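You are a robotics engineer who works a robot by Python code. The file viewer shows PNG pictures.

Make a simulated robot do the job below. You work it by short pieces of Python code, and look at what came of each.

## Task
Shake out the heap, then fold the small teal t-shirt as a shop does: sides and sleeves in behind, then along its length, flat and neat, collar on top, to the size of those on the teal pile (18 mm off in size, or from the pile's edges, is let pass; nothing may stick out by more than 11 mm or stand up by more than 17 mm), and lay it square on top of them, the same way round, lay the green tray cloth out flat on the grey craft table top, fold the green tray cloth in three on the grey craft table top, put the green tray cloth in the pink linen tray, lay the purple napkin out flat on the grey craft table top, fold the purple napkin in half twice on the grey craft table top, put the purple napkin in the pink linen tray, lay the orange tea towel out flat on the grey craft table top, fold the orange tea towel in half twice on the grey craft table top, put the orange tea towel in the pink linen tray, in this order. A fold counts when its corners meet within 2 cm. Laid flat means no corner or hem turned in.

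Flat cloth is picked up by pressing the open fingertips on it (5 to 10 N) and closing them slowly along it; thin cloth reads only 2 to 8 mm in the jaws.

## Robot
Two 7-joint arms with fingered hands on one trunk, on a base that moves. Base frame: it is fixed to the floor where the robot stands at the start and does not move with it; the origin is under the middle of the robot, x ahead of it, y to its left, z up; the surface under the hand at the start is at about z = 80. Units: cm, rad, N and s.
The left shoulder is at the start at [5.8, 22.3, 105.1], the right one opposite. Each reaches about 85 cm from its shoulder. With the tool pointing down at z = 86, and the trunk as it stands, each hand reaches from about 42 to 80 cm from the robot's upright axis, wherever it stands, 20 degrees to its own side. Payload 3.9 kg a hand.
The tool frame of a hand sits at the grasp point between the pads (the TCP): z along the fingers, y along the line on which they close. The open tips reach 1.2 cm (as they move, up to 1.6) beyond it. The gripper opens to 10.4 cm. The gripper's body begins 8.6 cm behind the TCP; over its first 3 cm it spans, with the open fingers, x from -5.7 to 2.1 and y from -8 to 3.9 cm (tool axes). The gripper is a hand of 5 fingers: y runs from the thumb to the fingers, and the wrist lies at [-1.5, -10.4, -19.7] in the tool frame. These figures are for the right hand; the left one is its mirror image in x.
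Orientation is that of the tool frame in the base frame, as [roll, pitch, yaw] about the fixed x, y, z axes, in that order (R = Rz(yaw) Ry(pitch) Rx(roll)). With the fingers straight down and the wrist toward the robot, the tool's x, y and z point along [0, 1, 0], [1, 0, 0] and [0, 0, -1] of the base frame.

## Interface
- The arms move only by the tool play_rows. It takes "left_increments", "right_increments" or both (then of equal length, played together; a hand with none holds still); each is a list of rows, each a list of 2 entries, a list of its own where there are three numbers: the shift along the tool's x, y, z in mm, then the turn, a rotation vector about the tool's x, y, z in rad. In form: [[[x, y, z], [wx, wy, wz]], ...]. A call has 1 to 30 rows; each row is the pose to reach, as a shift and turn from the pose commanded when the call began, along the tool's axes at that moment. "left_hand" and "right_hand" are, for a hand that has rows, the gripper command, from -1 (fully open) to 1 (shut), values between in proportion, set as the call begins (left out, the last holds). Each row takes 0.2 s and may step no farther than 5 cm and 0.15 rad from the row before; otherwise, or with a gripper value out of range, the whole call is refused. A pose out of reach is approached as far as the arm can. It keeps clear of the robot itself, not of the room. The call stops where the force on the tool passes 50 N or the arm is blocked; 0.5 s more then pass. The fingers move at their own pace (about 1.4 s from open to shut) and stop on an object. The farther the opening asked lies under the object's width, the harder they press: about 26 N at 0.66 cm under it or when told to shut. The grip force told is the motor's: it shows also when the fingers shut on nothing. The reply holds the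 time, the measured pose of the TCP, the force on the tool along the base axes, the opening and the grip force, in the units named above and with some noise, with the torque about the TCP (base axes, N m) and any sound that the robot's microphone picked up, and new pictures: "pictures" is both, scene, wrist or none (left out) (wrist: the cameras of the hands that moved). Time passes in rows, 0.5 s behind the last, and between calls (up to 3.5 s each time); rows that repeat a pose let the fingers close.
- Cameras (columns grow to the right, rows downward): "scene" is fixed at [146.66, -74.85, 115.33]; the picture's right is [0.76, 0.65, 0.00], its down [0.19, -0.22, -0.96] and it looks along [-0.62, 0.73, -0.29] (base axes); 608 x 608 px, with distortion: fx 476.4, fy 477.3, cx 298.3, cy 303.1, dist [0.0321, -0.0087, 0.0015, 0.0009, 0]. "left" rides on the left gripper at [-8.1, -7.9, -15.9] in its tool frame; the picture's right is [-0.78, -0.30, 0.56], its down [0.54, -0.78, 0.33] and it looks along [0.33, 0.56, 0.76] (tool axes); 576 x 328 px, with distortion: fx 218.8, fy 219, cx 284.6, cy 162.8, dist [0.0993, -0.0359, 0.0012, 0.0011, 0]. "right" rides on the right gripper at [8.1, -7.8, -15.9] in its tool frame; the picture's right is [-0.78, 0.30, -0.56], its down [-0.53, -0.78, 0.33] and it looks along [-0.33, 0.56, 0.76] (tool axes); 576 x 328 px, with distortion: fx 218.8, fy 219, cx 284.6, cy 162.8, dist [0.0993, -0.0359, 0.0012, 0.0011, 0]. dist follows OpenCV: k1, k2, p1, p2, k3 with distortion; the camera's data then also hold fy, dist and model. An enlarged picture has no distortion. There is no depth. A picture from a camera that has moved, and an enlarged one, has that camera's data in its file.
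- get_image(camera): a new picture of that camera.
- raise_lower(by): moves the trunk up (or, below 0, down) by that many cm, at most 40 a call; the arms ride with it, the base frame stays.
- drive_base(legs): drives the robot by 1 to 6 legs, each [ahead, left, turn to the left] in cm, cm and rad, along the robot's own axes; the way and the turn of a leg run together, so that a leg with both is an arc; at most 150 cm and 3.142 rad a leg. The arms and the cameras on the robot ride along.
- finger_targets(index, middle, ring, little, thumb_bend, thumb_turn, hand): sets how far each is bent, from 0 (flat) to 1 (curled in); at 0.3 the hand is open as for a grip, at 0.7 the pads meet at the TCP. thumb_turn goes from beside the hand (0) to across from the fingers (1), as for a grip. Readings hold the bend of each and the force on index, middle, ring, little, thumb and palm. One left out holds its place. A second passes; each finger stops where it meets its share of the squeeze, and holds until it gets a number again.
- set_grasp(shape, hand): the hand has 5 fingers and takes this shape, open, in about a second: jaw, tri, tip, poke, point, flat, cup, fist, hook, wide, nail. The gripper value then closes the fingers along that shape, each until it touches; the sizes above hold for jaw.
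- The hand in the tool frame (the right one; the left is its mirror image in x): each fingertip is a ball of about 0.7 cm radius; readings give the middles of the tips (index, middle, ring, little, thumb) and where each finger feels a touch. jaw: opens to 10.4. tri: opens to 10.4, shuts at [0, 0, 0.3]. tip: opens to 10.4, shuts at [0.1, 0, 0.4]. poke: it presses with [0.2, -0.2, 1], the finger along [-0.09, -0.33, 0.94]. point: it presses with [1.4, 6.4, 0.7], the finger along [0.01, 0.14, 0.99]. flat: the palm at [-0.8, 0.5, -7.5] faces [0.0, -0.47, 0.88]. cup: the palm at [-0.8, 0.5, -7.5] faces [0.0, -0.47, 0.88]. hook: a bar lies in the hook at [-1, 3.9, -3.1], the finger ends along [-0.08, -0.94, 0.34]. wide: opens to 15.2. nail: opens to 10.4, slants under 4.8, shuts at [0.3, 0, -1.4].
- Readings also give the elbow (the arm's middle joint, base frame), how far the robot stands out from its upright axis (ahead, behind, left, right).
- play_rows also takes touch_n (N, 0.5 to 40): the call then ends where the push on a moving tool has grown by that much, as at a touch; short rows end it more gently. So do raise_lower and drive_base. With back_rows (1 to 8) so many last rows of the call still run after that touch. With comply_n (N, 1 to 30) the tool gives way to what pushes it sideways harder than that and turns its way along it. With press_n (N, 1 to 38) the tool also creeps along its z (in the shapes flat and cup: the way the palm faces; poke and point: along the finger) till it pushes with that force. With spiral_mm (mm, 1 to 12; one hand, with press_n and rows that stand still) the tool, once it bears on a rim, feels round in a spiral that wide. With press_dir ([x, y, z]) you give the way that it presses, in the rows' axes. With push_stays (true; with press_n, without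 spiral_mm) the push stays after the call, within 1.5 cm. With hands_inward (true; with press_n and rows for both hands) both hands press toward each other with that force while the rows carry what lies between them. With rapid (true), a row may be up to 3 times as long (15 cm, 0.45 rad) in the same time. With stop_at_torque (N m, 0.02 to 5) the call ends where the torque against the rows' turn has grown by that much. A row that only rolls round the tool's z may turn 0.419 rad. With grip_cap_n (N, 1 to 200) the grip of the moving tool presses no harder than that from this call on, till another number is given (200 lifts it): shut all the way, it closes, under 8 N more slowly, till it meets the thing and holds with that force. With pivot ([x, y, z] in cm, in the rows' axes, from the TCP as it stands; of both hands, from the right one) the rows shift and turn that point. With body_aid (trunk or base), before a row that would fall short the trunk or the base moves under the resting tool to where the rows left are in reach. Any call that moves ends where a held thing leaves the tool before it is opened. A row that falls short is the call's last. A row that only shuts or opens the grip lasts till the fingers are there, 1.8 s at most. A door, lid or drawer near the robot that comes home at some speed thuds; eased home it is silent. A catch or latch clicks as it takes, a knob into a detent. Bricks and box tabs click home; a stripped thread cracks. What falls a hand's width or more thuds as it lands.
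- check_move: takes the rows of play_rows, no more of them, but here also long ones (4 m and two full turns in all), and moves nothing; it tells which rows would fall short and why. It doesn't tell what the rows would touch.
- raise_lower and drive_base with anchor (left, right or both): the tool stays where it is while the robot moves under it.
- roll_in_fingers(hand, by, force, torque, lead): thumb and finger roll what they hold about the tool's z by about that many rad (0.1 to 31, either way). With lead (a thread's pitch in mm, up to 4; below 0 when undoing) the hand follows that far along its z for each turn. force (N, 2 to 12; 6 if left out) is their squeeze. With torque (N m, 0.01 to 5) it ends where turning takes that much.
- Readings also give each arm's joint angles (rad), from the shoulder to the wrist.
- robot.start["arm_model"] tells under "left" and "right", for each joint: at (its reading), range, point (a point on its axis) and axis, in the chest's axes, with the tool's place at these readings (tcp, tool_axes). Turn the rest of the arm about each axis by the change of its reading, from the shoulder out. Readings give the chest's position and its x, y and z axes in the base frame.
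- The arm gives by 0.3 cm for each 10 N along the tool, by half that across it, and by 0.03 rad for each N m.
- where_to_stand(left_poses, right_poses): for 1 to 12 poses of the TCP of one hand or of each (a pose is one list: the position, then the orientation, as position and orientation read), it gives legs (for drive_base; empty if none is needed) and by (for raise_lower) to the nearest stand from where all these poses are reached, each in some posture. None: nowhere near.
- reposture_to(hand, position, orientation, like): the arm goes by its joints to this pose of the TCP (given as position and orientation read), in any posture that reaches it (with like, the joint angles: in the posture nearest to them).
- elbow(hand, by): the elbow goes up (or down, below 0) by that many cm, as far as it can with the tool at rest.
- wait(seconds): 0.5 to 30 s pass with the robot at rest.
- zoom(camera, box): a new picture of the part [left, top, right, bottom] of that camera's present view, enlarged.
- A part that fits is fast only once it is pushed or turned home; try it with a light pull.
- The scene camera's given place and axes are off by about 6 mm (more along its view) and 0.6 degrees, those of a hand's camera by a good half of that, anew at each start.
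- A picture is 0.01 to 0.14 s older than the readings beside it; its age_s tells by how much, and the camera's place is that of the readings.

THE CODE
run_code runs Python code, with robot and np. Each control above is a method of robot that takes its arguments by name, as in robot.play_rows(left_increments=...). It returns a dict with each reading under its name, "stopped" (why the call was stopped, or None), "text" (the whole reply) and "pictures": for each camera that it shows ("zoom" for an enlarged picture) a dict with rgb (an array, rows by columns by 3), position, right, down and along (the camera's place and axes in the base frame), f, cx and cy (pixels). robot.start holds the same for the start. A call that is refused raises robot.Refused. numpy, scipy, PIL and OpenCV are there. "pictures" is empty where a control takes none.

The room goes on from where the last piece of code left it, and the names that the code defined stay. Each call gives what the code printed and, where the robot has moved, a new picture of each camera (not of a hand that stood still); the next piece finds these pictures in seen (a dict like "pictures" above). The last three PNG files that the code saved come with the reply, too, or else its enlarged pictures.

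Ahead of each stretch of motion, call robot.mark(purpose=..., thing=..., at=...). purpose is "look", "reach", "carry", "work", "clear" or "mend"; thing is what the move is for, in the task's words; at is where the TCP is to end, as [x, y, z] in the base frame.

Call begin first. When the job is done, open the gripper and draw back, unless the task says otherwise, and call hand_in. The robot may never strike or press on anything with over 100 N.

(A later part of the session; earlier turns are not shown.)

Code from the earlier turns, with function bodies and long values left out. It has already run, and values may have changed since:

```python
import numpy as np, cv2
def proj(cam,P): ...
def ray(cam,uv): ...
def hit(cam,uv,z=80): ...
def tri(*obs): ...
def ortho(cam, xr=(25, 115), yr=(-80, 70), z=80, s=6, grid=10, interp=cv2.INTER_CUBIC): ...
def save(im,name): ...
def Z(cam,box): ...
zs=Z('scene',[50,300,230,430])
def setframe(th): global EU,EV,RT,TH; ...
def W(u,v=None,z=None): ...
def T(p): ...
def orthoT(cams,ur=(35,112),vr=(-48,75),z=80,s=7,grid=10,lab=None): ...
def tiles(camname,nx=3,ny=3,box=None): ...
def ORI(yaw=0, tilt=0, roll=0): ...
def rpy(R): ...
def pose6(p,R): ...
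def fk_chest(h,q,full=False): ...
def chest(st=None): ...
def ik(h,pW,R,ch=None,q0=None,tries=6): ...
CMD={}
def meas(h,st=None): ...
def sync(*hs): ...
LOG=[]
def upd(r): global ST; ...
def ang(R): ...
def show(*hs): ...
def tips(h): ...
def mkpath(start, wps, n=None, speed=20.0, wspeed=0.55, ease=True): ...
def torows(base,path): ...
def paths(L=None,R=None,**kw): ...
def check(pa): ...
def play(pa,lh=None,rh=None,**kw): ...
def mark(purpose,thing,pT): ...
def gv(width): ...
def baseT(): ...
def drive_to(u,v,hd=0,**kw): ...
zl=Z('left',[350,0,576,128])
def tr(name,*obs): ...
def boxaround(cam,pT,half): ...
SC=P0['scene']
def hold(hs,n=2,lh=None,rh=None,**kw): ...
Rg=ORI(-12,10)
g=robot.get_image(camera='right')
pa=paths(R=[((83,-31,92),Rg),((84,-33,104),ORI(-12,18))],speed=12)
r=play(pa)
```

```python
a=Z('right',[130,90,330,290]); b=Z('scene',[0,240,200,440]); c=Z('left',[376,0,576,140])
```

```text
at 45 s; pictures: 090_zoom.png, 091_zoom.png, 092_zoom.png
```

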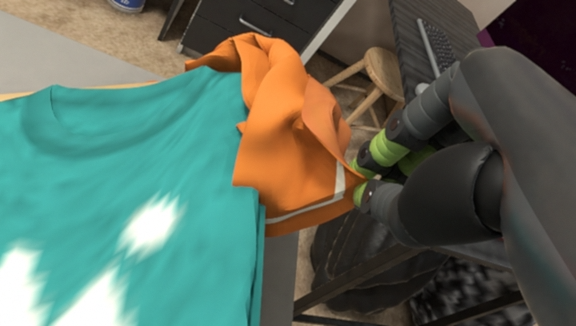

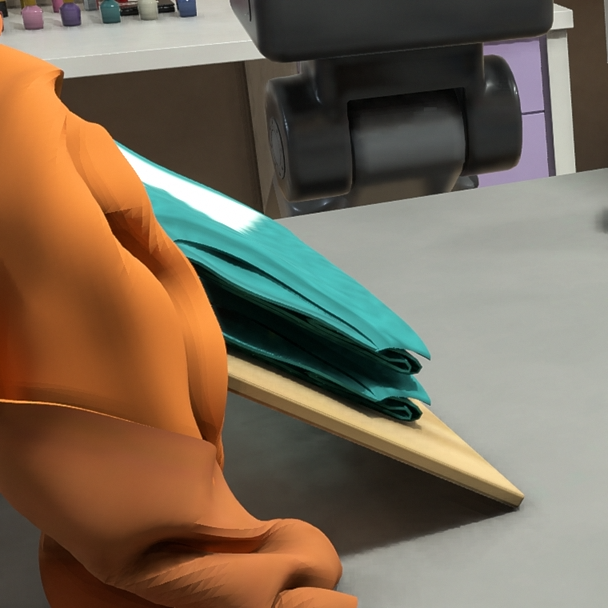

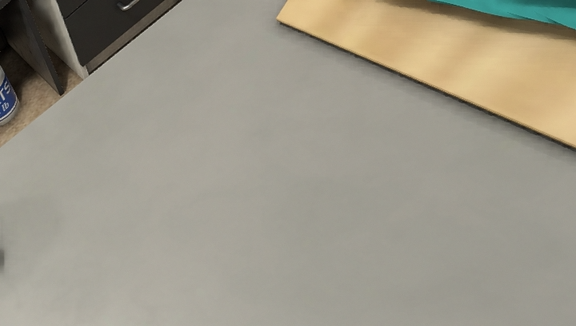

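```python
tr('board far-left',(b,(523,497)),(c,(277,19)))
print(T(hit(b,(518,507),79.7)),T(hit(c,(277,21),79.7)),T(hit(c,(575,150),79.7)))
print('orig', T(hit(zs,(588,406),79.7)), T(hit(zl,(392,303),79.7)))
g=robot.get_image(camera='left')['pictures']['left']
save(orthoT([g,c],ur=(50,110),vr=(-40,20),z=79.7,s=12,grid=5),'a.png')
```

```text
board far-left [ 96.83 -10.56  79.9 ] [0.19 0.19]
[ 97.17 -11.14  79.7 ] [ 96.85 -10.35  79.7 ] [ 71.85 -12.82  79.7 ]
orig [98.11 -2.89 79.7 ] [69.79 -0.94 79.7 ]
at 47 s; pictures: a.png
```

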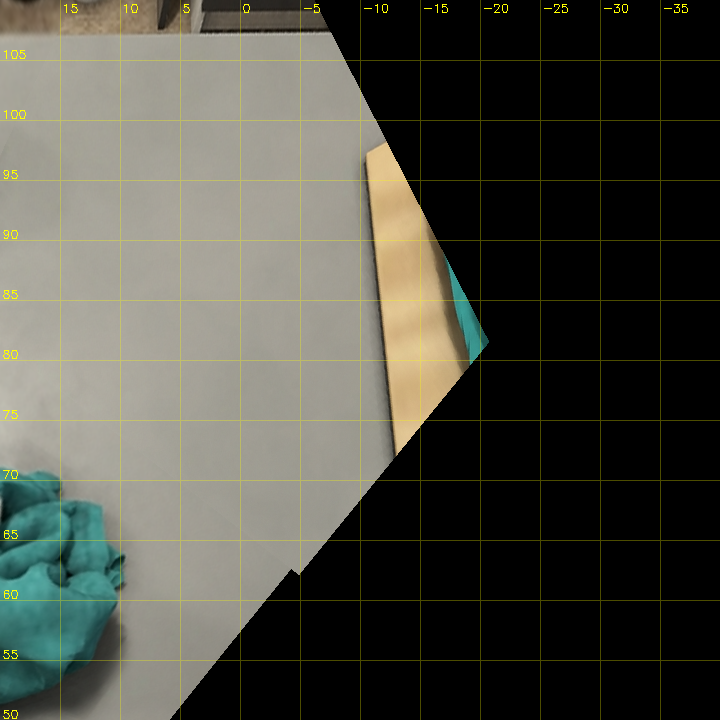

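```python
mark('mend','teal pile',(83,-23,92))
pa=paths(R=[((83.7,-29,99.5),ORI(-12,16)),((83.2,-23,95),ORI(-12,13))],speed=6)
print(check(pa)['text'][:100])
r=play(pa); show('right')
b=Z('scene',[0,260,240,480]); c=Z('left',[376,0,576,140])
```

```text
every row is in reach
right fingertips at the last pose, as now bent (base frame): [[73.9, -45.3, 94
R T [ 83.24 -23.12  95.06] ytr [-11.8  13.2  -0.4] F [-0.1 -2.2 -1.1] w 0.0 gf 26.4 ff [0.0, 0.0, 0.1, 0.1, 0.0, 0.1] q [ 1.73  0.63 -1.3   1.1  -2.26  1.12 -2.4 ]
  t 49.9 stopped None
at 50 s; pictures: scene, right, 096_zoom.png, 097_zoom.png
```

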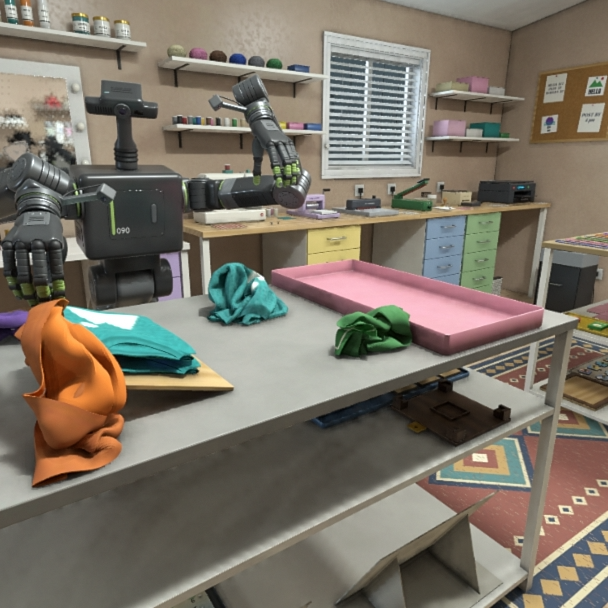

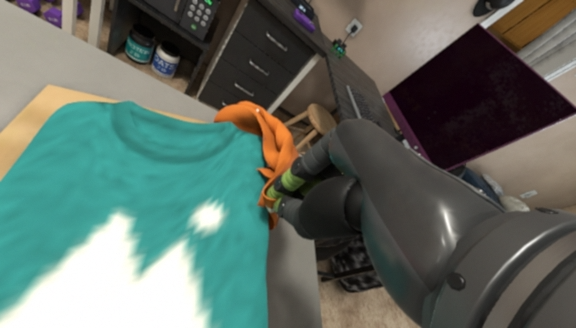

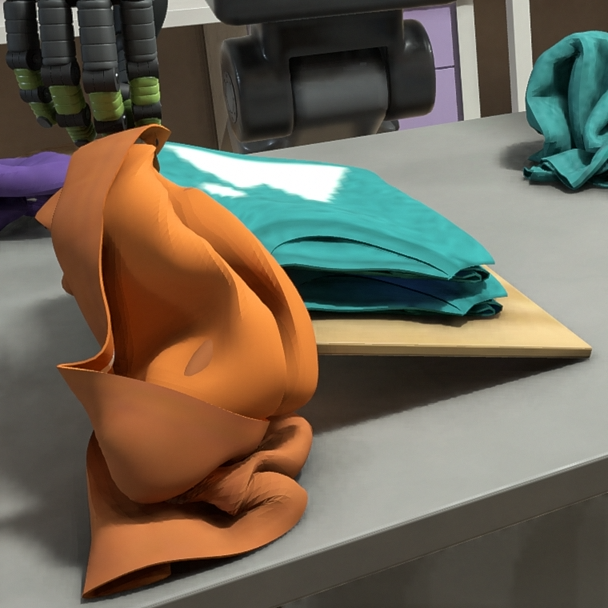

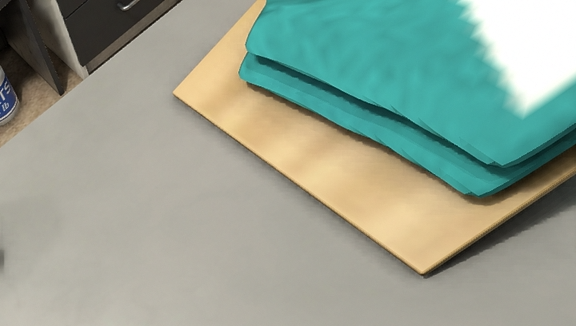

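```python
tr('board FL',(b,(591,348)),(c,(174,94)))
print('board NL',T(hit(c,(422,273),80.3)))
gr=robot.get_image(camera='right')['pictures']['right']
tr('board FL r',(b,(591,348)),(gr,(48,86)))
tr('collar L',(b,(449,281)),(gr,(133,102)))
tr('mount L',(b,(348,168)),(c,(521,115)))
tr('top far-left',(b,(495,263)),(c,(245,47)))
tr('low far-left',(b,(507,296)),(c,(239,75)))
tr('sun',(b,(226,191)),(gr,(207,216)))
```

```text
board FL [96.89 -0.54 79.96] [0.12 0.12]
board NL [69.2 -1.7 80.3]
board FL r [97.43 -0.85 80.31] [0.07 0.07]
collar L [95.34 -8.96 86.02] [0.04 0.04]
mount L [72.64 -8.61 86.71] [0.16 0.16]
top far-left [91.79 -4.6  84.91] [0.19 0.19]
low far-left [91.78 -3.93 82.44] [0.19 0.19]
sun [ 82.75 -18.74  89.85] [0.04 0.04]
at 54 s; pictures: none, as the robot has not moved
```

```python
pa=paths(R=[((83,-25,90.5),ORI(-12,11)),((82.5,-29.5,86),ORI(-12,10))],speed=6)
r=play(pa); show('right')
b=Z('scene',[0,290,240,490]); c=Z('left',[376,0,576,140]); a=Z('right',[130,60,330,290])
```

```text
R T [ 82.51 -29.53  86.12] ytr [-11.8  10.3  -0.2] F [-0.9 -0.2  0.1] w 0.0 gf 26.0 ff [0.0, 0.1, 0.0, 0.0, 0.0, 0.0] q [ 1.59  0.72 -1.31  1.04 -2.22  0.95 -2.5 ]
  t 60.2 stopped None
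at 61 s; pictures: scene, right, 101_zoom.png, 102_zoom.png, 103_zoom.png
```

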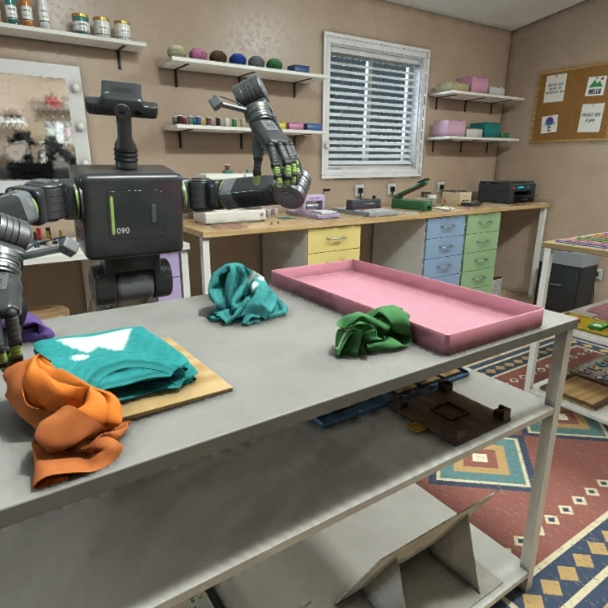

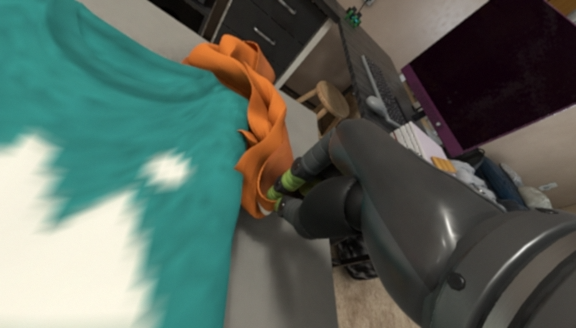

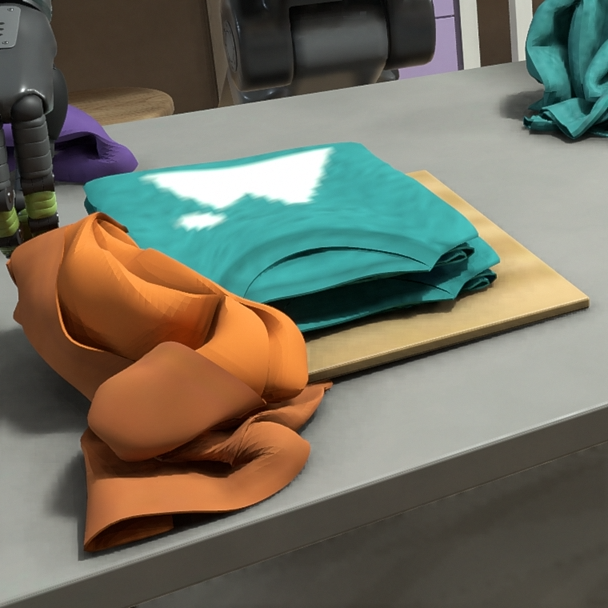

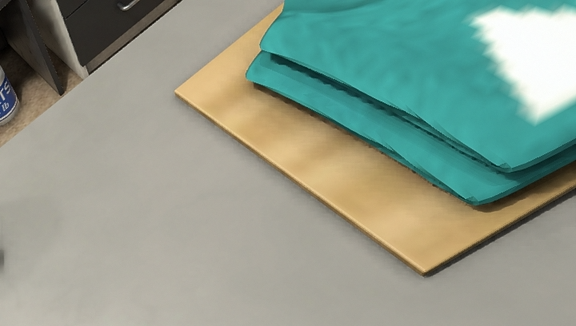

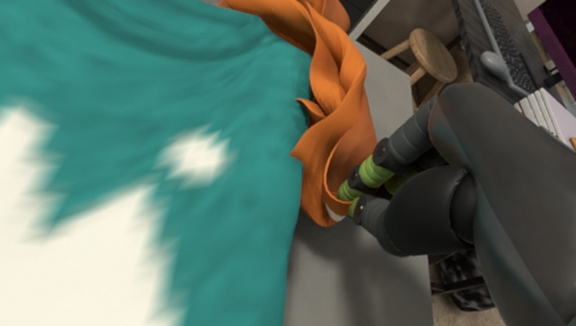

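```python
tr('mount L',(b,(333,149)),(c,(531,122)))
tr('sun',(b,(202,219)),(a,(195,157)))
tr('board FL',(b,(588,297)),(c,(175,92)))
tr('top far-left',(b,(478,235)),(c,(260,47)))
tr('low far-left',(b,(500,261)),(c,(246,78)))
tr('catch',(b,(97,213)),(a,(293,152)))
for p,o in [((83,-12,85),(-37,30)),((81,-11,85),(-37,25)),((83,-13,85),(-37,35))]:
    print(check(paths(L=[((72,5,102),ORI(-20,15)),((p[0],p[1],92),ORI(*o)),(p,ORI(*o))]))['text'][:300])
```

```text
mount L [72.91 -9.99 84.54] [0.16 0.16]
sun [ 82.6  -20.59  84.89] [0.17 0.17]
board FL [96.93 -0.72 80.04] [0.16 0.16]
top far-left [91.91 -5.87 83.67] [0.18 0.18]
low far-left [91.84 -4.51 81.49] [0.17 0.17]
catch [ 83.85 -25.61  86.77] [0.95 0.95]
left hand would fall short: row 17 (row 17: joint 2 at its end (1 is at the shoulder); short by 1.3 cm and 0.0 rad; the last pose is in reach with the trunk moved by -15.0 cm; with body_aid the robot looks for a place from which the rows are in reach)
left fingertips at the last pose, as now bent (b
every row is in reach
left fingertips at the last pose, as now bent (base frame): [[77.3, -38.3, 87.4], [78.7, -37.4, 87.3], [80.0, -36.3, 87.7], [80.6, -34.6, 89.3], [71.4, -29.4, 82.5]]
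every row is in reach
left fingertips at the last pose, as now bent (base frame): [[78.4, -40.4, 88.3], [79.8, -39.5, 88.2], [81.1, -38.4, 88.6], [81.5, -36.4, 90.0], [73.1, -32.3, 81.6]]
at 65 s; pictures: scene
```

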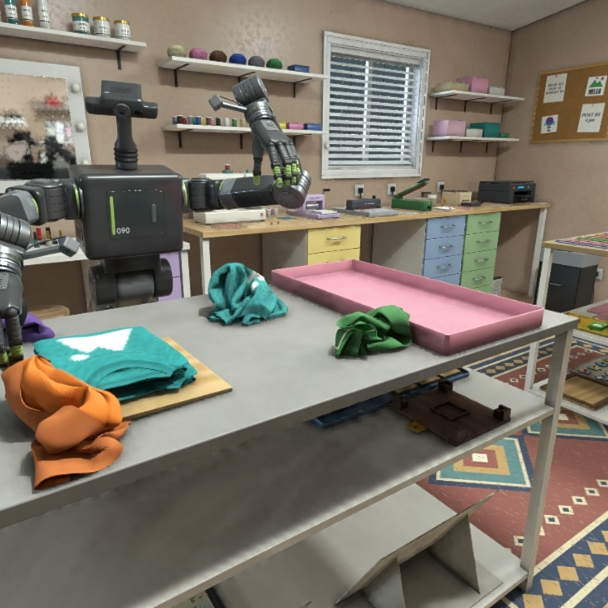

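```python
mark('mend','teal pile',(81.5,-11.5,85))
Rl=ORI(-37,32)
pa=paths(L=[((72,5,103),ORI(-20,18)),((81,-11,91),Rl),((81.5,-11.5,87),Rl)],speed=20)
print(check(pa)['text'][:100])
r=play(pa,lh=0.9); show('left')
r=play(paths(L=[((81.5,-11.5,83.5),Rl)],speed=3,ease=False),touch_n=5); show('left'); print(tips('left'))
```

```text
every row is in reach
left fingertips at the last pose, as now bent (base frame): [[77.4, -38.7, 90.
L T [ 81.52 -11.51  87.14] ytr [-37.   32.1   0.1] F [0.9 0.4 0.7] w 0.63 gf 0.0 ff [0.0, 0.0, 0.0, 0.0, 0.1, 0.0] q [ 1.57 -0.18 -1.43  0.65  0.91 -0.37  0.46]
  t 69.2 stopped None
  STOPPED: stopped in row 3 (left hand): the force on the tool changed by as much as was asked; the commanded pose now lies on the row's line, as far along as the tool got
L T [ 81.5  -11.59  86.56] ytr [-36.8  32.1   0. ] F [ 0.6 -0.   3.7] w 0.45 gf 0.1 ff [0.0, 0.0, 0.0, 0.1, 4.1, 0.0] q [ 1.56 -0.18 -1.43  0.63  0.91 -0.35  0.44]
  t 70.6 stopped stopped in row 3 (left hand): the force on the tool changed by as much as was asked; the commanded pose now lies on the row's line, as far along as the tool got
[[ 82.02 -12.66  86.77]
 [ 83.02 -11.33  86.74]
 [ 83.97  -9.96  87.24]
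 [ 84.39  -8.29  88.17]
 [ 80.99 -11.29  85.82]]
at 71 s; pictures: scene, left
```

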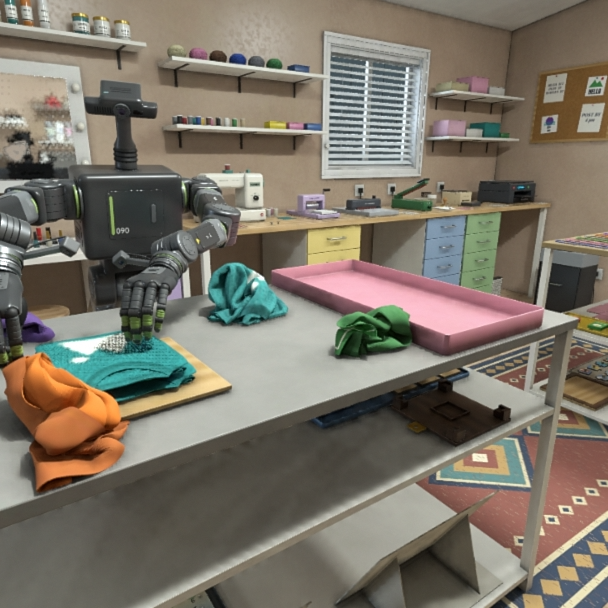

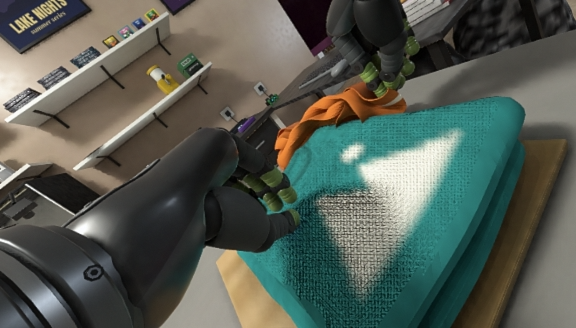

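```python
a=Z('left',[260,50,440,190])
r=play(paths(L=[((81.5,-11.6,86.35),Rl)],n=1)); show('left')
mark('mend','orange tea towel',(82,-39,86))
r=play(paths(R=[((82,-38,85.5),None)],speed=3,ease=False),touch_n=7); show()
b=Z('left',[260,30,460,190])
```

```text
L T [ 81.44 -11.59  86.52] ytr [-36.8  32.1   0.1] F [-2.   1.8  4.9] w 0.6 gf 0.1 ff [0.1, 0.0, 0.1, 0.0, 5.0, 0.0] q [ 1.56 -0.18 -1.43  0.62  0.91 -0.35  0.44]
  t 74.8 stopped None
L T [ 81.6  -11.64  86.3 ] ytr [-36.9  32.1   0.1] F [0.9 0.4 0. ] w 0.56 gf 0.0 ff [0.0, 0.0, 0.0, 0.0, 0.0, 0.0] q [ 1.56 -0.18 -1.43  0.62  0.91 -0.35  0.44]
R T [ 82.04 -38.07  85.71] ytr [-11.9  10.3  -0.1] F [ 0.7  0.4 -0.6] w 0.0 gf 26.0 ff [0.0, 0.0, 0.0, 0.0, 0.1, 0.0] q [ 1.58  0.79 -1.27  0.89 -2.07  0.86 -2.75]
  t 79.0 stopped None
at 79 s; pictures: scene, right, left, 113_zoom.png, 116_zoom.png
```

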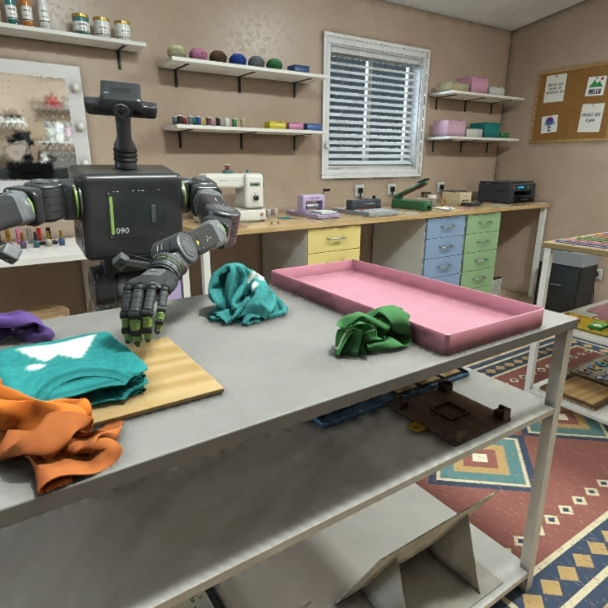

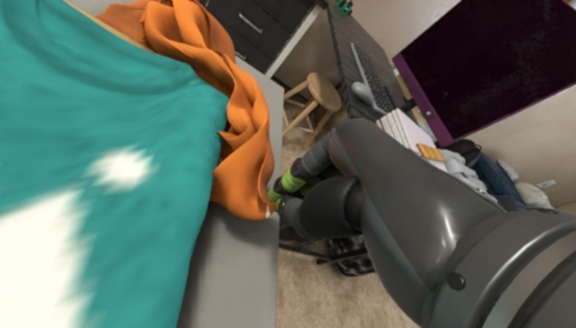

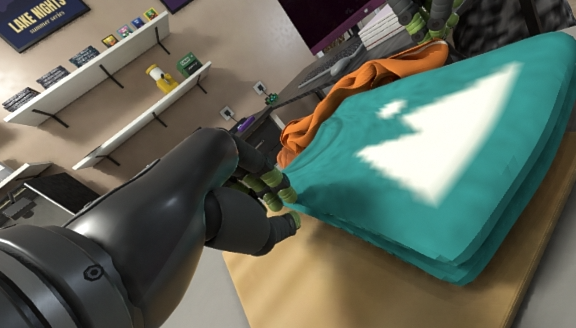

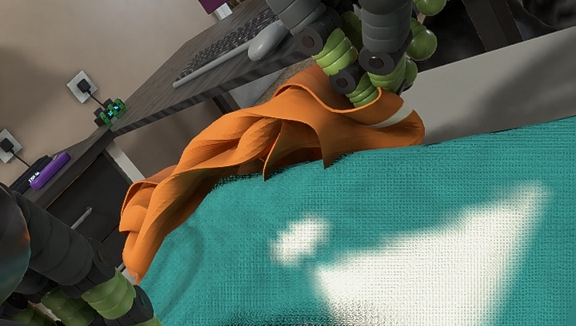

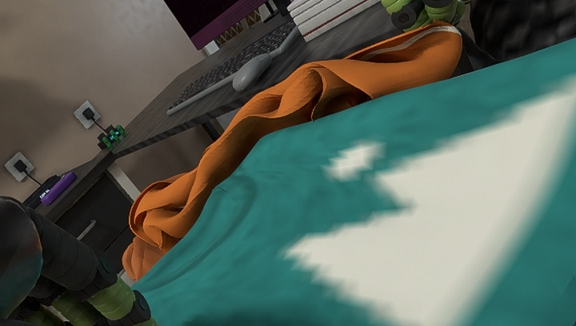

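```python
a=Z('right',[180,110,300,230]); b=Z('scene',[0,310,180,490]); c=Z('right',[80,0,290,140])
print(LOG[-1])
```

```text
t: 79.0
left_position: [74.93, -34.34, 86.3]
left_orientation: [2.582, -0.001, 0.64]
left_wrist_force: [1.0, 0.1, 0.0]
left_ft_torque: [-0.01, -0.02, 0.02]
left_grip_width: 0.56
left_gripper_force: 0.0
left_shape: jaw
left_bend: [0.68, 0.68, 0.67, 0.68, 0.68, 1.0]
left_finger forces: [0.0, 0.0, 0.0, 0.0, 0.0, 0.0]
left_fingertips: [[-0.54, 1.01, 0.38], [1.12, 0.99, 0.41], [2.79, 1.21, -0.04], [4.38, 1.14, -1.19], [0.06, -1.32, 0.44]]
left_joint angles: [1.555, -0.185, -1.429, 0.625, 0.908, -0.351, 0.445]
left_elbow: [48.63, 8.14, 99.57]
right_position: [67.85, -59.8, 85.71]
right_orientation: [2.961, 0.001, 1.075]
right_wrist_force: [0.8, 0.2, -0.6]
right_ft_torque: [-0.03, 0.0, -0.01]
right_grip_width: 0.0
right_gripper_force: 26.0
right_shape: jaw
right_bend: [0.7, 0.72, 0.72, 0.72, 0.73, 1.0]
right_finger forces: [0.0, 0.0, 0.0, 0.0, 0.1, 0.0]
right_fingertips: [[0.72, 0.15, 0.47], [-0.95, -0.22, 0.36], [-2.64, -0.12, -0.05], [-4.3, 0.19, -1.22], [-0.15, -0.08, 0.19]]
right_joint angles: [1.58, 0.789, -1.271, 0.89, -2.066, 0.859, -2.749]
right_elbow: [25.53, -46.25, 101.8]
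right joints allow a turn about the tool's z of: [1.047, 0.0]
trunk travel left (down, up): [-17.5, 21.6]
robot x, y, heading: [9.0, 4.62, -0.276]
stands out: [78.5, 42.3, 28.4, 51.9]
chest position: [10.9, 3.65, 105.65]
chest axes: [[0.9478, -0.27, -0.1697], [0.2744, 0.9616, 0.0024], [0.1626, -0.0489, 0.9855]]
at 83 s; pictures: 118_zoom.png, 119_zoom.png, 120_zoom.png
```

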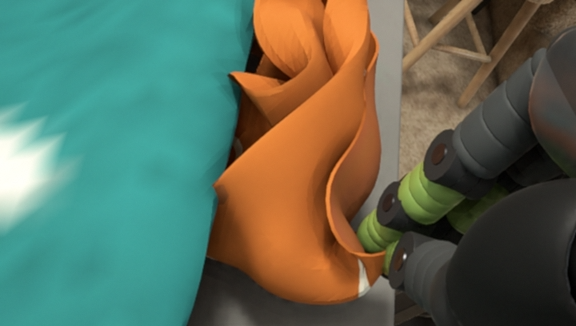

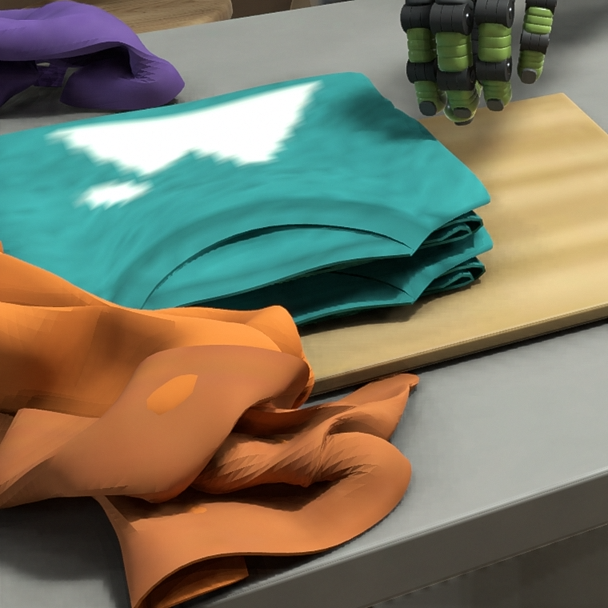

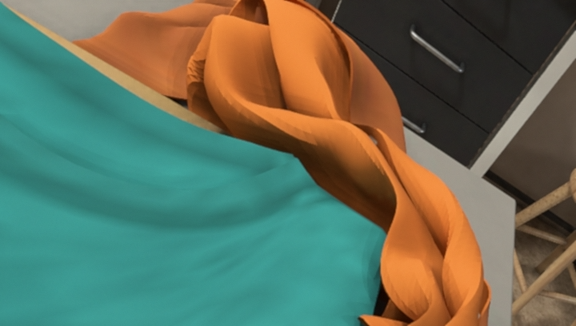

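```python
gl=robot.get_image(camera='left')['pictures']['left']; gr=robot.get_image(camera='right')['pictures']['right']
tr('mount L',(b,(320,82)),(gl,(441,206)))
tr('mount R',(b,(48,135)),(gl,(518,63)))
tr('sun',(b,(115,193)),(gl,(391,109)),(gr,(121,168)))
tr('collar L',(b,(414,256)),(gl,(282,171)))
save(orthoT([gl],ur=(62,104),vr=(-45,4),z=84.5,s=16,grid=5),'a.png')
save(orthoT([gr,a,c],ur=(62,104),vr=(-45,4),z=84.3,s=16,grid=5),'b.png')
```

```text
mount L [ 71.78 -16.22  84.38] [0.27 0.27]
mount R [ 72.74 -29.28  84.37] [0.27 0.27]
sun [ 81.42 -26.85  84.07] [0.47 0.27 0.25]
collar L [ 94.05 -16.66  83.45] [0.32 0.32]
at 85 s; pictures: a.png, b.png
```

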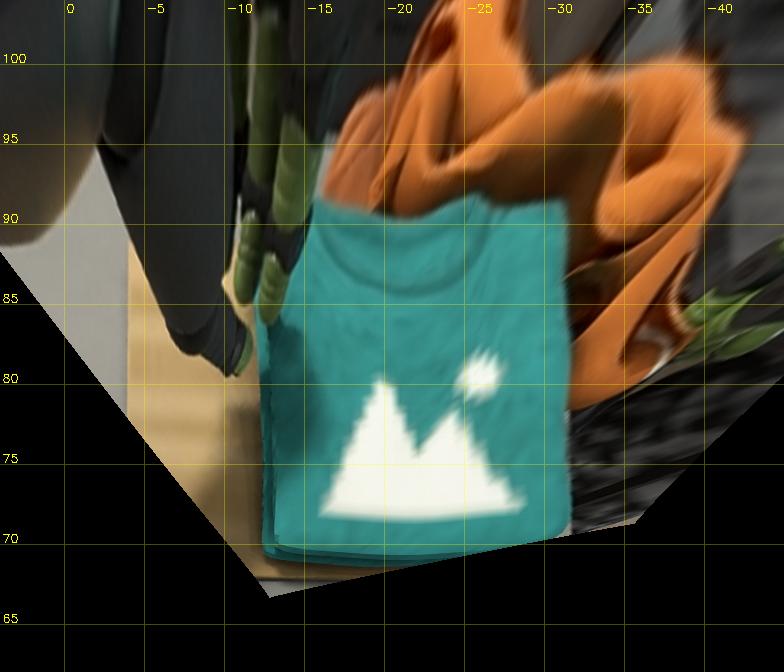

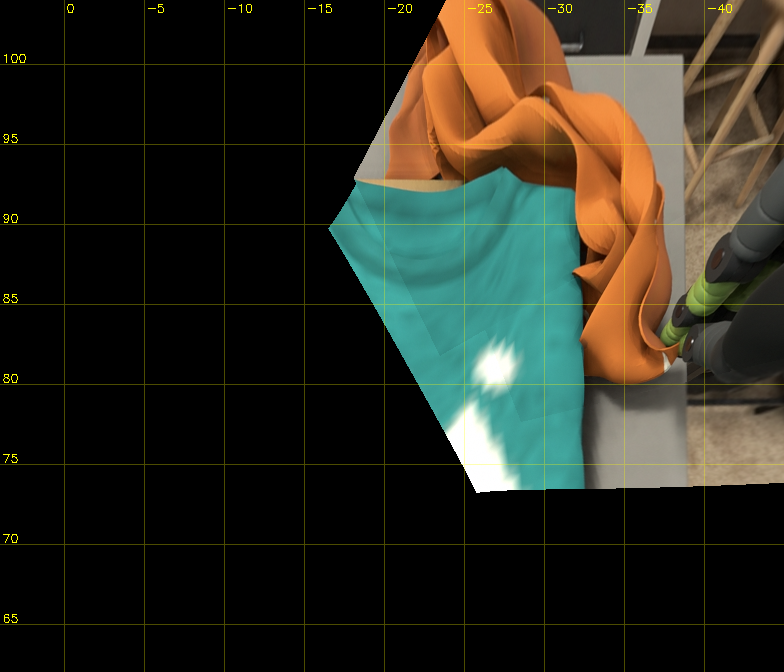

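```python
mark('mend','teal pile',(81.5,-27,83.5))
pa=paths(L=[((81.5,-11.7,88.5),None)],R=[((81.5,-35.5,83.6),None)],speed=6)
r=play(pa)
r=play(paths(R=[((81.6,-27,83.6),None)],speed=3,ease=False),touch_n=10); show()
b=Z('scene',[0,300,240,490]); a=Z('right',[180,110,320,250])
```

```text
L T [ 81.43 -11.74  88.45] ytr [-37.   32.1   0.2] F [ 0.7 -0.2 -0.3] w 0.52 gf 0.1 ff [0.1, 0.0, 0.0, 0.1, 0.0, 0.1] q [ 1.58 -0.17 -1.41  0.66  0.92 -0.39  0.45]
R T [ 81.61 -27.1   83.83] ytr [-11.9  10.5  -0.2] F [-0.6 -3.4  1.3] w 0.0 gf 25.8 ff [0.0, 0.1, 0.1, 0.1, 0.0, 0.0] q [ 1.55  0.72 -1.33  1.13 -2.3   0.96 -2.37]
  t 90.3 stopped None
at 91 s; pictures: scene, right, left, 125_zoom.png, 126_zoom.png
```

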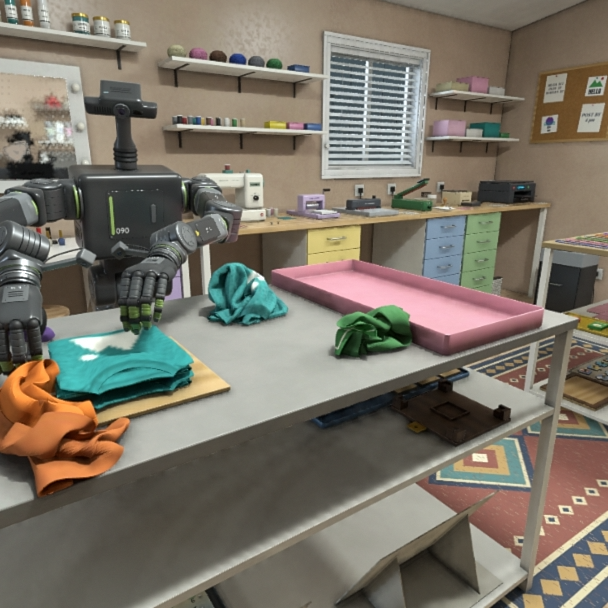

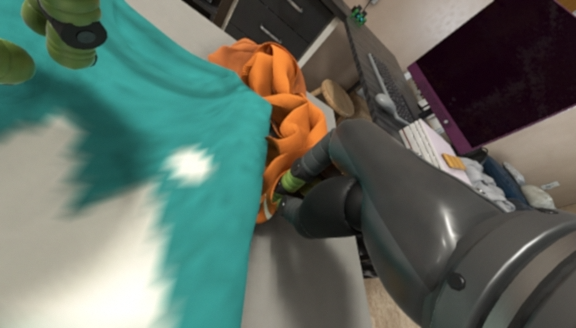

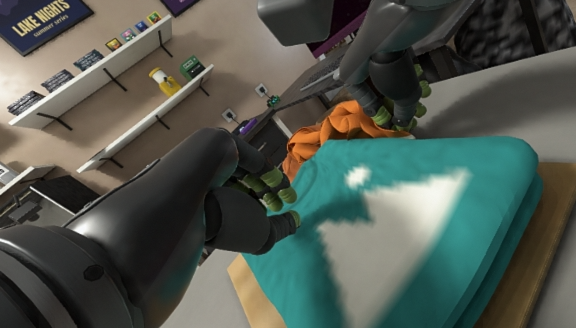

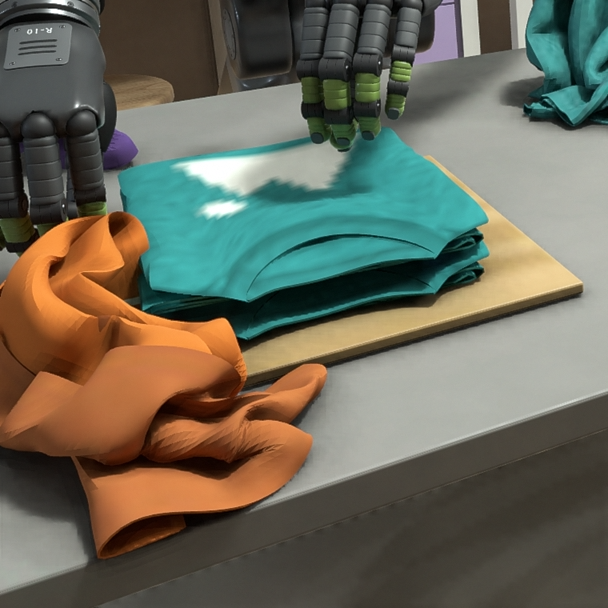

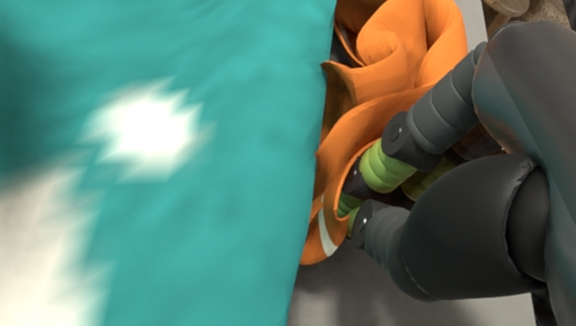

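```python
def down_in(h): return [float(x) for x in CMD[h][1].T@np.array([0,0,-1.])]
mark('mend','teal pile',(81.5,-12.5,86))
r=play(paths(L=[((81.3,-12.6,86.9),ORI(-37,30))],speed=6))
r=hold(['left'],5,press_n=25,press_dir=down_in('left'),push_stays=True); show('left'); print(tips('left'))
mark('mend','orange tea towel',(81.6,-35,84.5))
r=play(paths(R=[((81.6,-35.5,84.8),None)],speed=3,ease=False),touch_n=20); show()
a=Z('right',[180,110,320,250]); b=Z('left',[280,50,470,190])
```

```text
L T [ 81.17 -12.47  85.51] ytr [-36.9  30.7   0. ] F [-2.8  4.7 18.2] w 0.7 gf 0.0 ff [0.1, 0.1, 0.0, 0.0, 18.5, 0.0] q [ 1.55 -0.25 -1.41  0.52  1.01 -0.35  0.31]
  t 93.3 stopped None
[[ 81.7  -13.54  85.7 ]
 [ 82.69 -12.21  85.66]
 [ 83.67 -10.85  86.16]
 [ 84.1   -9.19  87.12]
 [ 81.01 -12.3   85.42]]
  off right [0.11 1.05 0.02] 0.018
L T [ 81.08 -13.13  85.56] ytr [-37.1  31.5  -0.7] F [-1.4 -4.8 25.3] w 0.91 gf 0.1 ff [0.1, 0.0, 0.0, 0.0, 24.6, 0.0] q [ 1.54 -0.27 -1.4   0.5   1.03 -0.33  0.3 ]
R T [ 81.71 -34.45  84.82] ytr [-11.3  10.    0.6] F [-0.6 16.2 -5.2] w 0.0 gf 25.8 ff [0.0, 0.0, 0.1, 0.1, 0.1, 0.0] q [ 1.56  0.78 -1.29  0.97 -2.11  0.87 -2.64]
  t 97.4 stopped None
at 98 s; pictures: scene, right, left, 131_zoom.png, 132_zoom.png
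```

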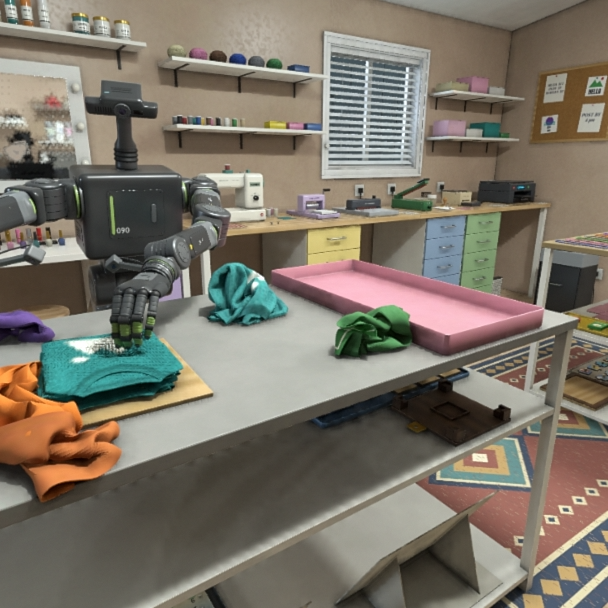

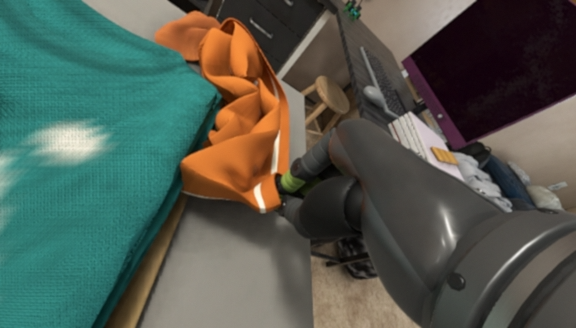

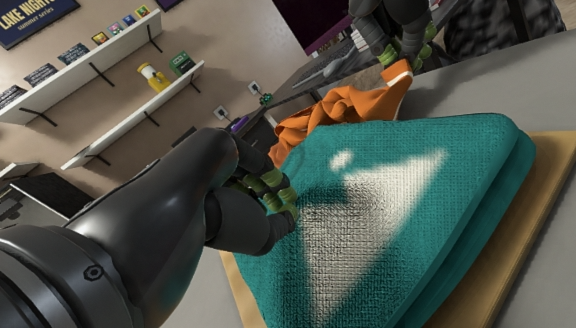

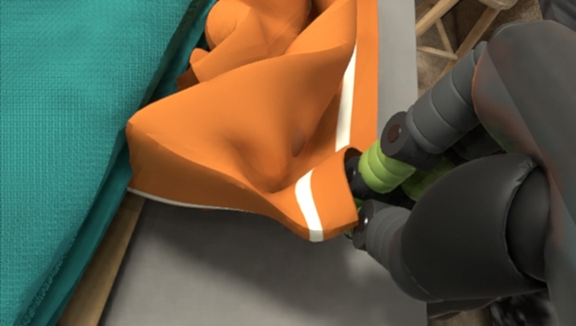

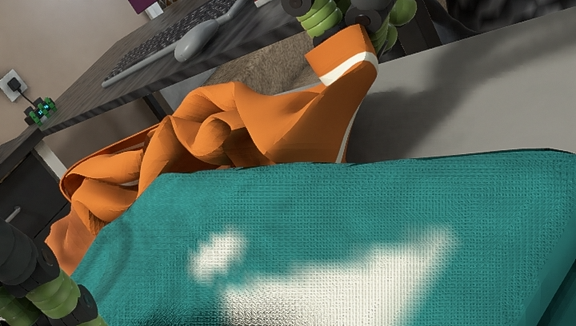

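```python
r=upd(robot.wait(seconds=0.5)); show()
a=Z('right',[150,130,250,230]); b=Z('right',[170,60,270,170]); c=Z('scene',[0,340,110,450])
```

```text
L T [ 80.99 -13.15  85.71] ytr [-37.1  31.4  -0.7] F [-1.6 -5.7 26. ] w 0.84 gf 0.0 ff [0.0, 0.0, 0.1, 0.0, 26.6, 0.1] q [ 1.54 -0.27 -1.4   0.5   1.03 -0.33  0.29]
R T [ 81.7  -34.46  84.82] ytr [-11.4  10.    0.6] F [-0.  16.3 -4.4] w 0.0 gf 25.8 ff [0.0, 0.0, 0.0, 0.0, 0.1, 0.0] q [ 1.56  0.78 -1.29  0.97 -2.11  0.87 -2.64]
  t 99.2 stopped None
at 99 s; pictures: scene, 135_zoom.png, 136_zoom.png, 137_zoom.png
```

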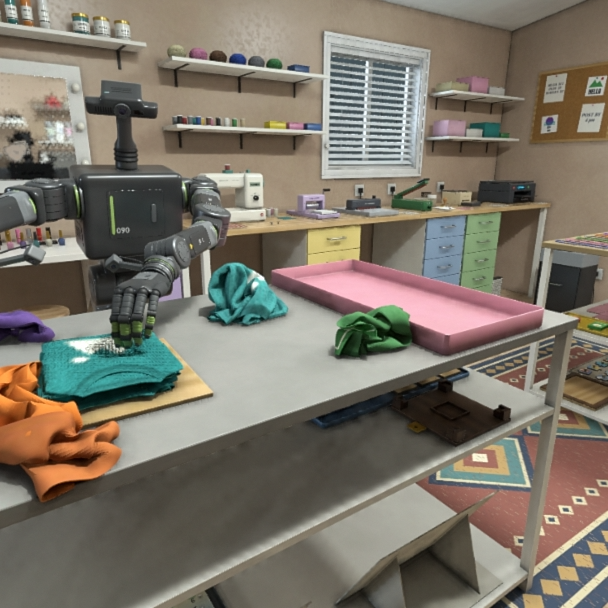

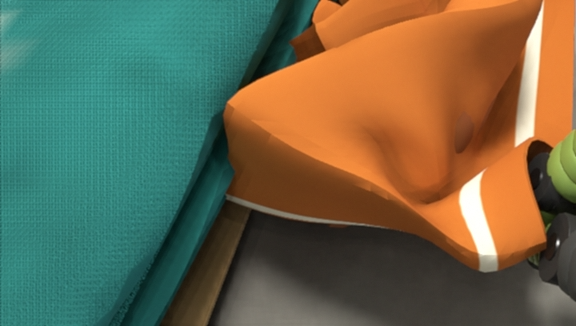

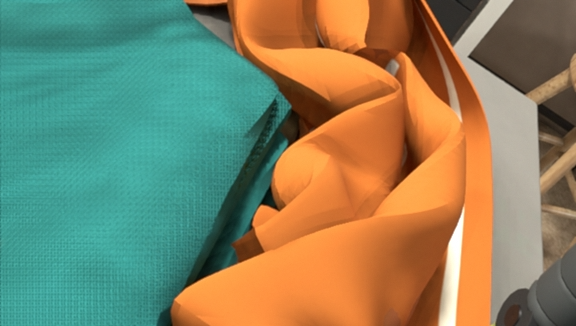

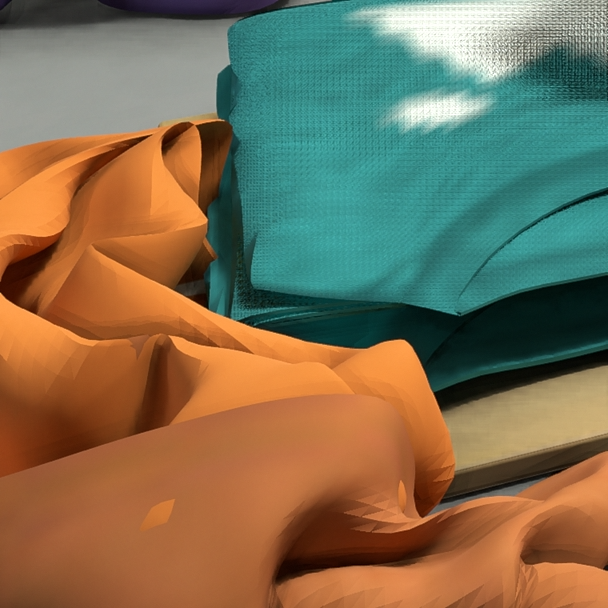

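```python
b=Z('scene',[20,310,220,440]); a=Z('left',[200,170,576,328]); gl=robot.get_image(camera='left')['pictures']['left']; gr=robot.get_image(camera='right')['pictures']['right']
save(orthoT([gl],ur=(62,104),vr=(-35,4),z=84.3,s=16,grid=5),'a.png'); save(b['rgb'],'b.png'); save(a['rgb'],'c.png')
```

```text
at 99 s; pictures: a.png, b.png, c.png
```

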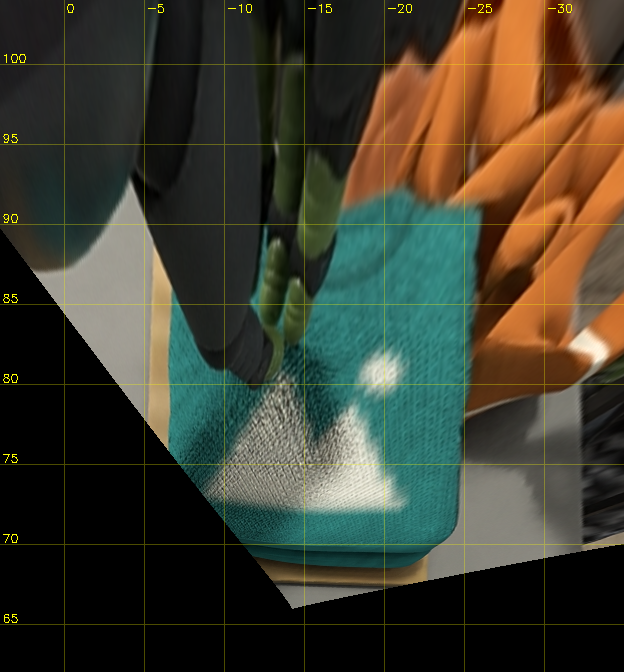

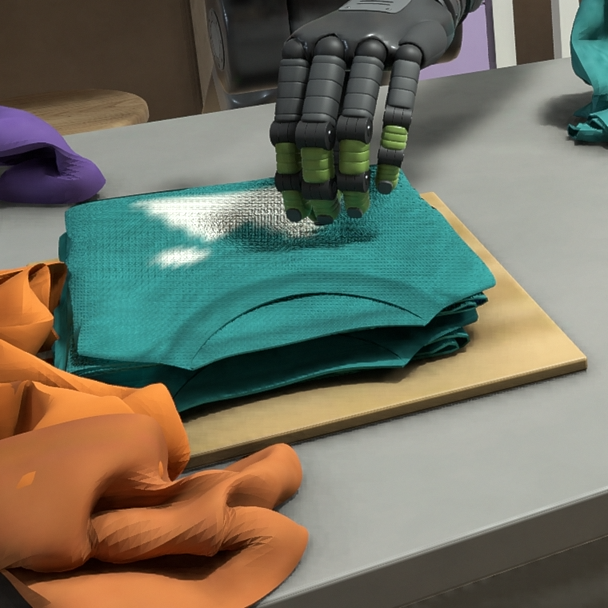

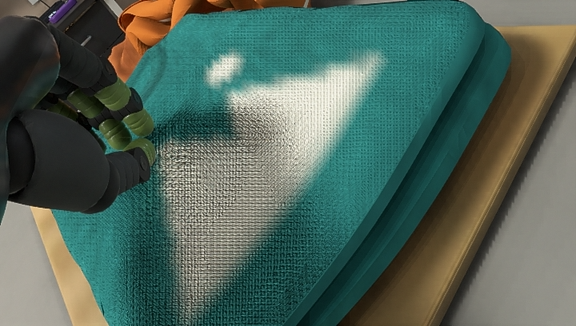

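```python
sync()
mark('mend','teal pile',(81.5,-9.4,86))
pa=paths(L=[((81.0,-13.0,86.2),ORI(-37,30)),((81.2,-11.5,87.3),ORI(-37,30)),((81.6,-9.5,86.7),ORI(-37,30))],R=[((81.7,-32.2,84.8),ORI(-12,10))],speed=4)
pa['right']=mkpath(CMD['right'],[((81.7,-32.2,84.8),ORI(-12,10))],n=2); pa['right']+= [pa['right'][-1]]*(len(pa['left'])-2)
r=play(pa)
r=hold(['left'],5,press_n=25,press_dir=down_in('left'),push_stays=True); show('left'); print(tips('left'))
mark('mend','orange tea towel',(81.6,-38,84))
r=play(paths(R=[((81.3,-37.5,84),None)],speed=2.5,ease=False),touch_n=18); show()
a=Z('right',[130,110,320,250]); b=Z('scene',[0,310,220,470])
```

```text
off left [-0.11  0.15 -0.68] 0.016
  off right [ 0.02 -1.25 -0.05] 0.016
L T [81.54 -9.21 85.63] ytr [-37.4  29.6   0.6] F [-4.  -0.1 24.5] w 0.7 gf 0.0 ff [0.0, 0.0, 0.0, 0.0, 24.8, 0.0] q [ 1.54 -0.14 -1.39  0.64  1.   -0.39  0.31]
  t 103.5 stopped None
[[ 82.07 -10.28  85.79]
 [ 83.07  -8.96  85.77]
 [ 84.05  -7.61  86.29]
 [ 84.5   -5.97  87.27]
 [ 81.13  -8.99  85.16]]
  off right [0.09 1.37 0.21] 0.021
L T [81.67 -9.24 85.55] ytr [-37.3  29.9   0.2] F [ 2.1 -4.8 23.9] w 0.93 gf 0.0 ff [0.0, 0.1, 0.1, 0.0, 23.3, 0.0] q [ 1.54 -0.14 -1.39  0.64  0.99 -0.39  0.32]
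R T [ 81.39 -36.13  84.21] ytr [-12.   10.4   0.3] F [-0.2 16.8 -1.1] w 0.0 gf 26.1 ff [0.0, 0.0, 0.1, 0.1, 0.1, 0.0] q [ 1.55  0.79 -1.29  0.95 -2.11  0.84 -2.66]
  t 105.9 stopped None
at 106 s; pictures: scene, right, left, 146_zoom.png, 147_zoom.png
```

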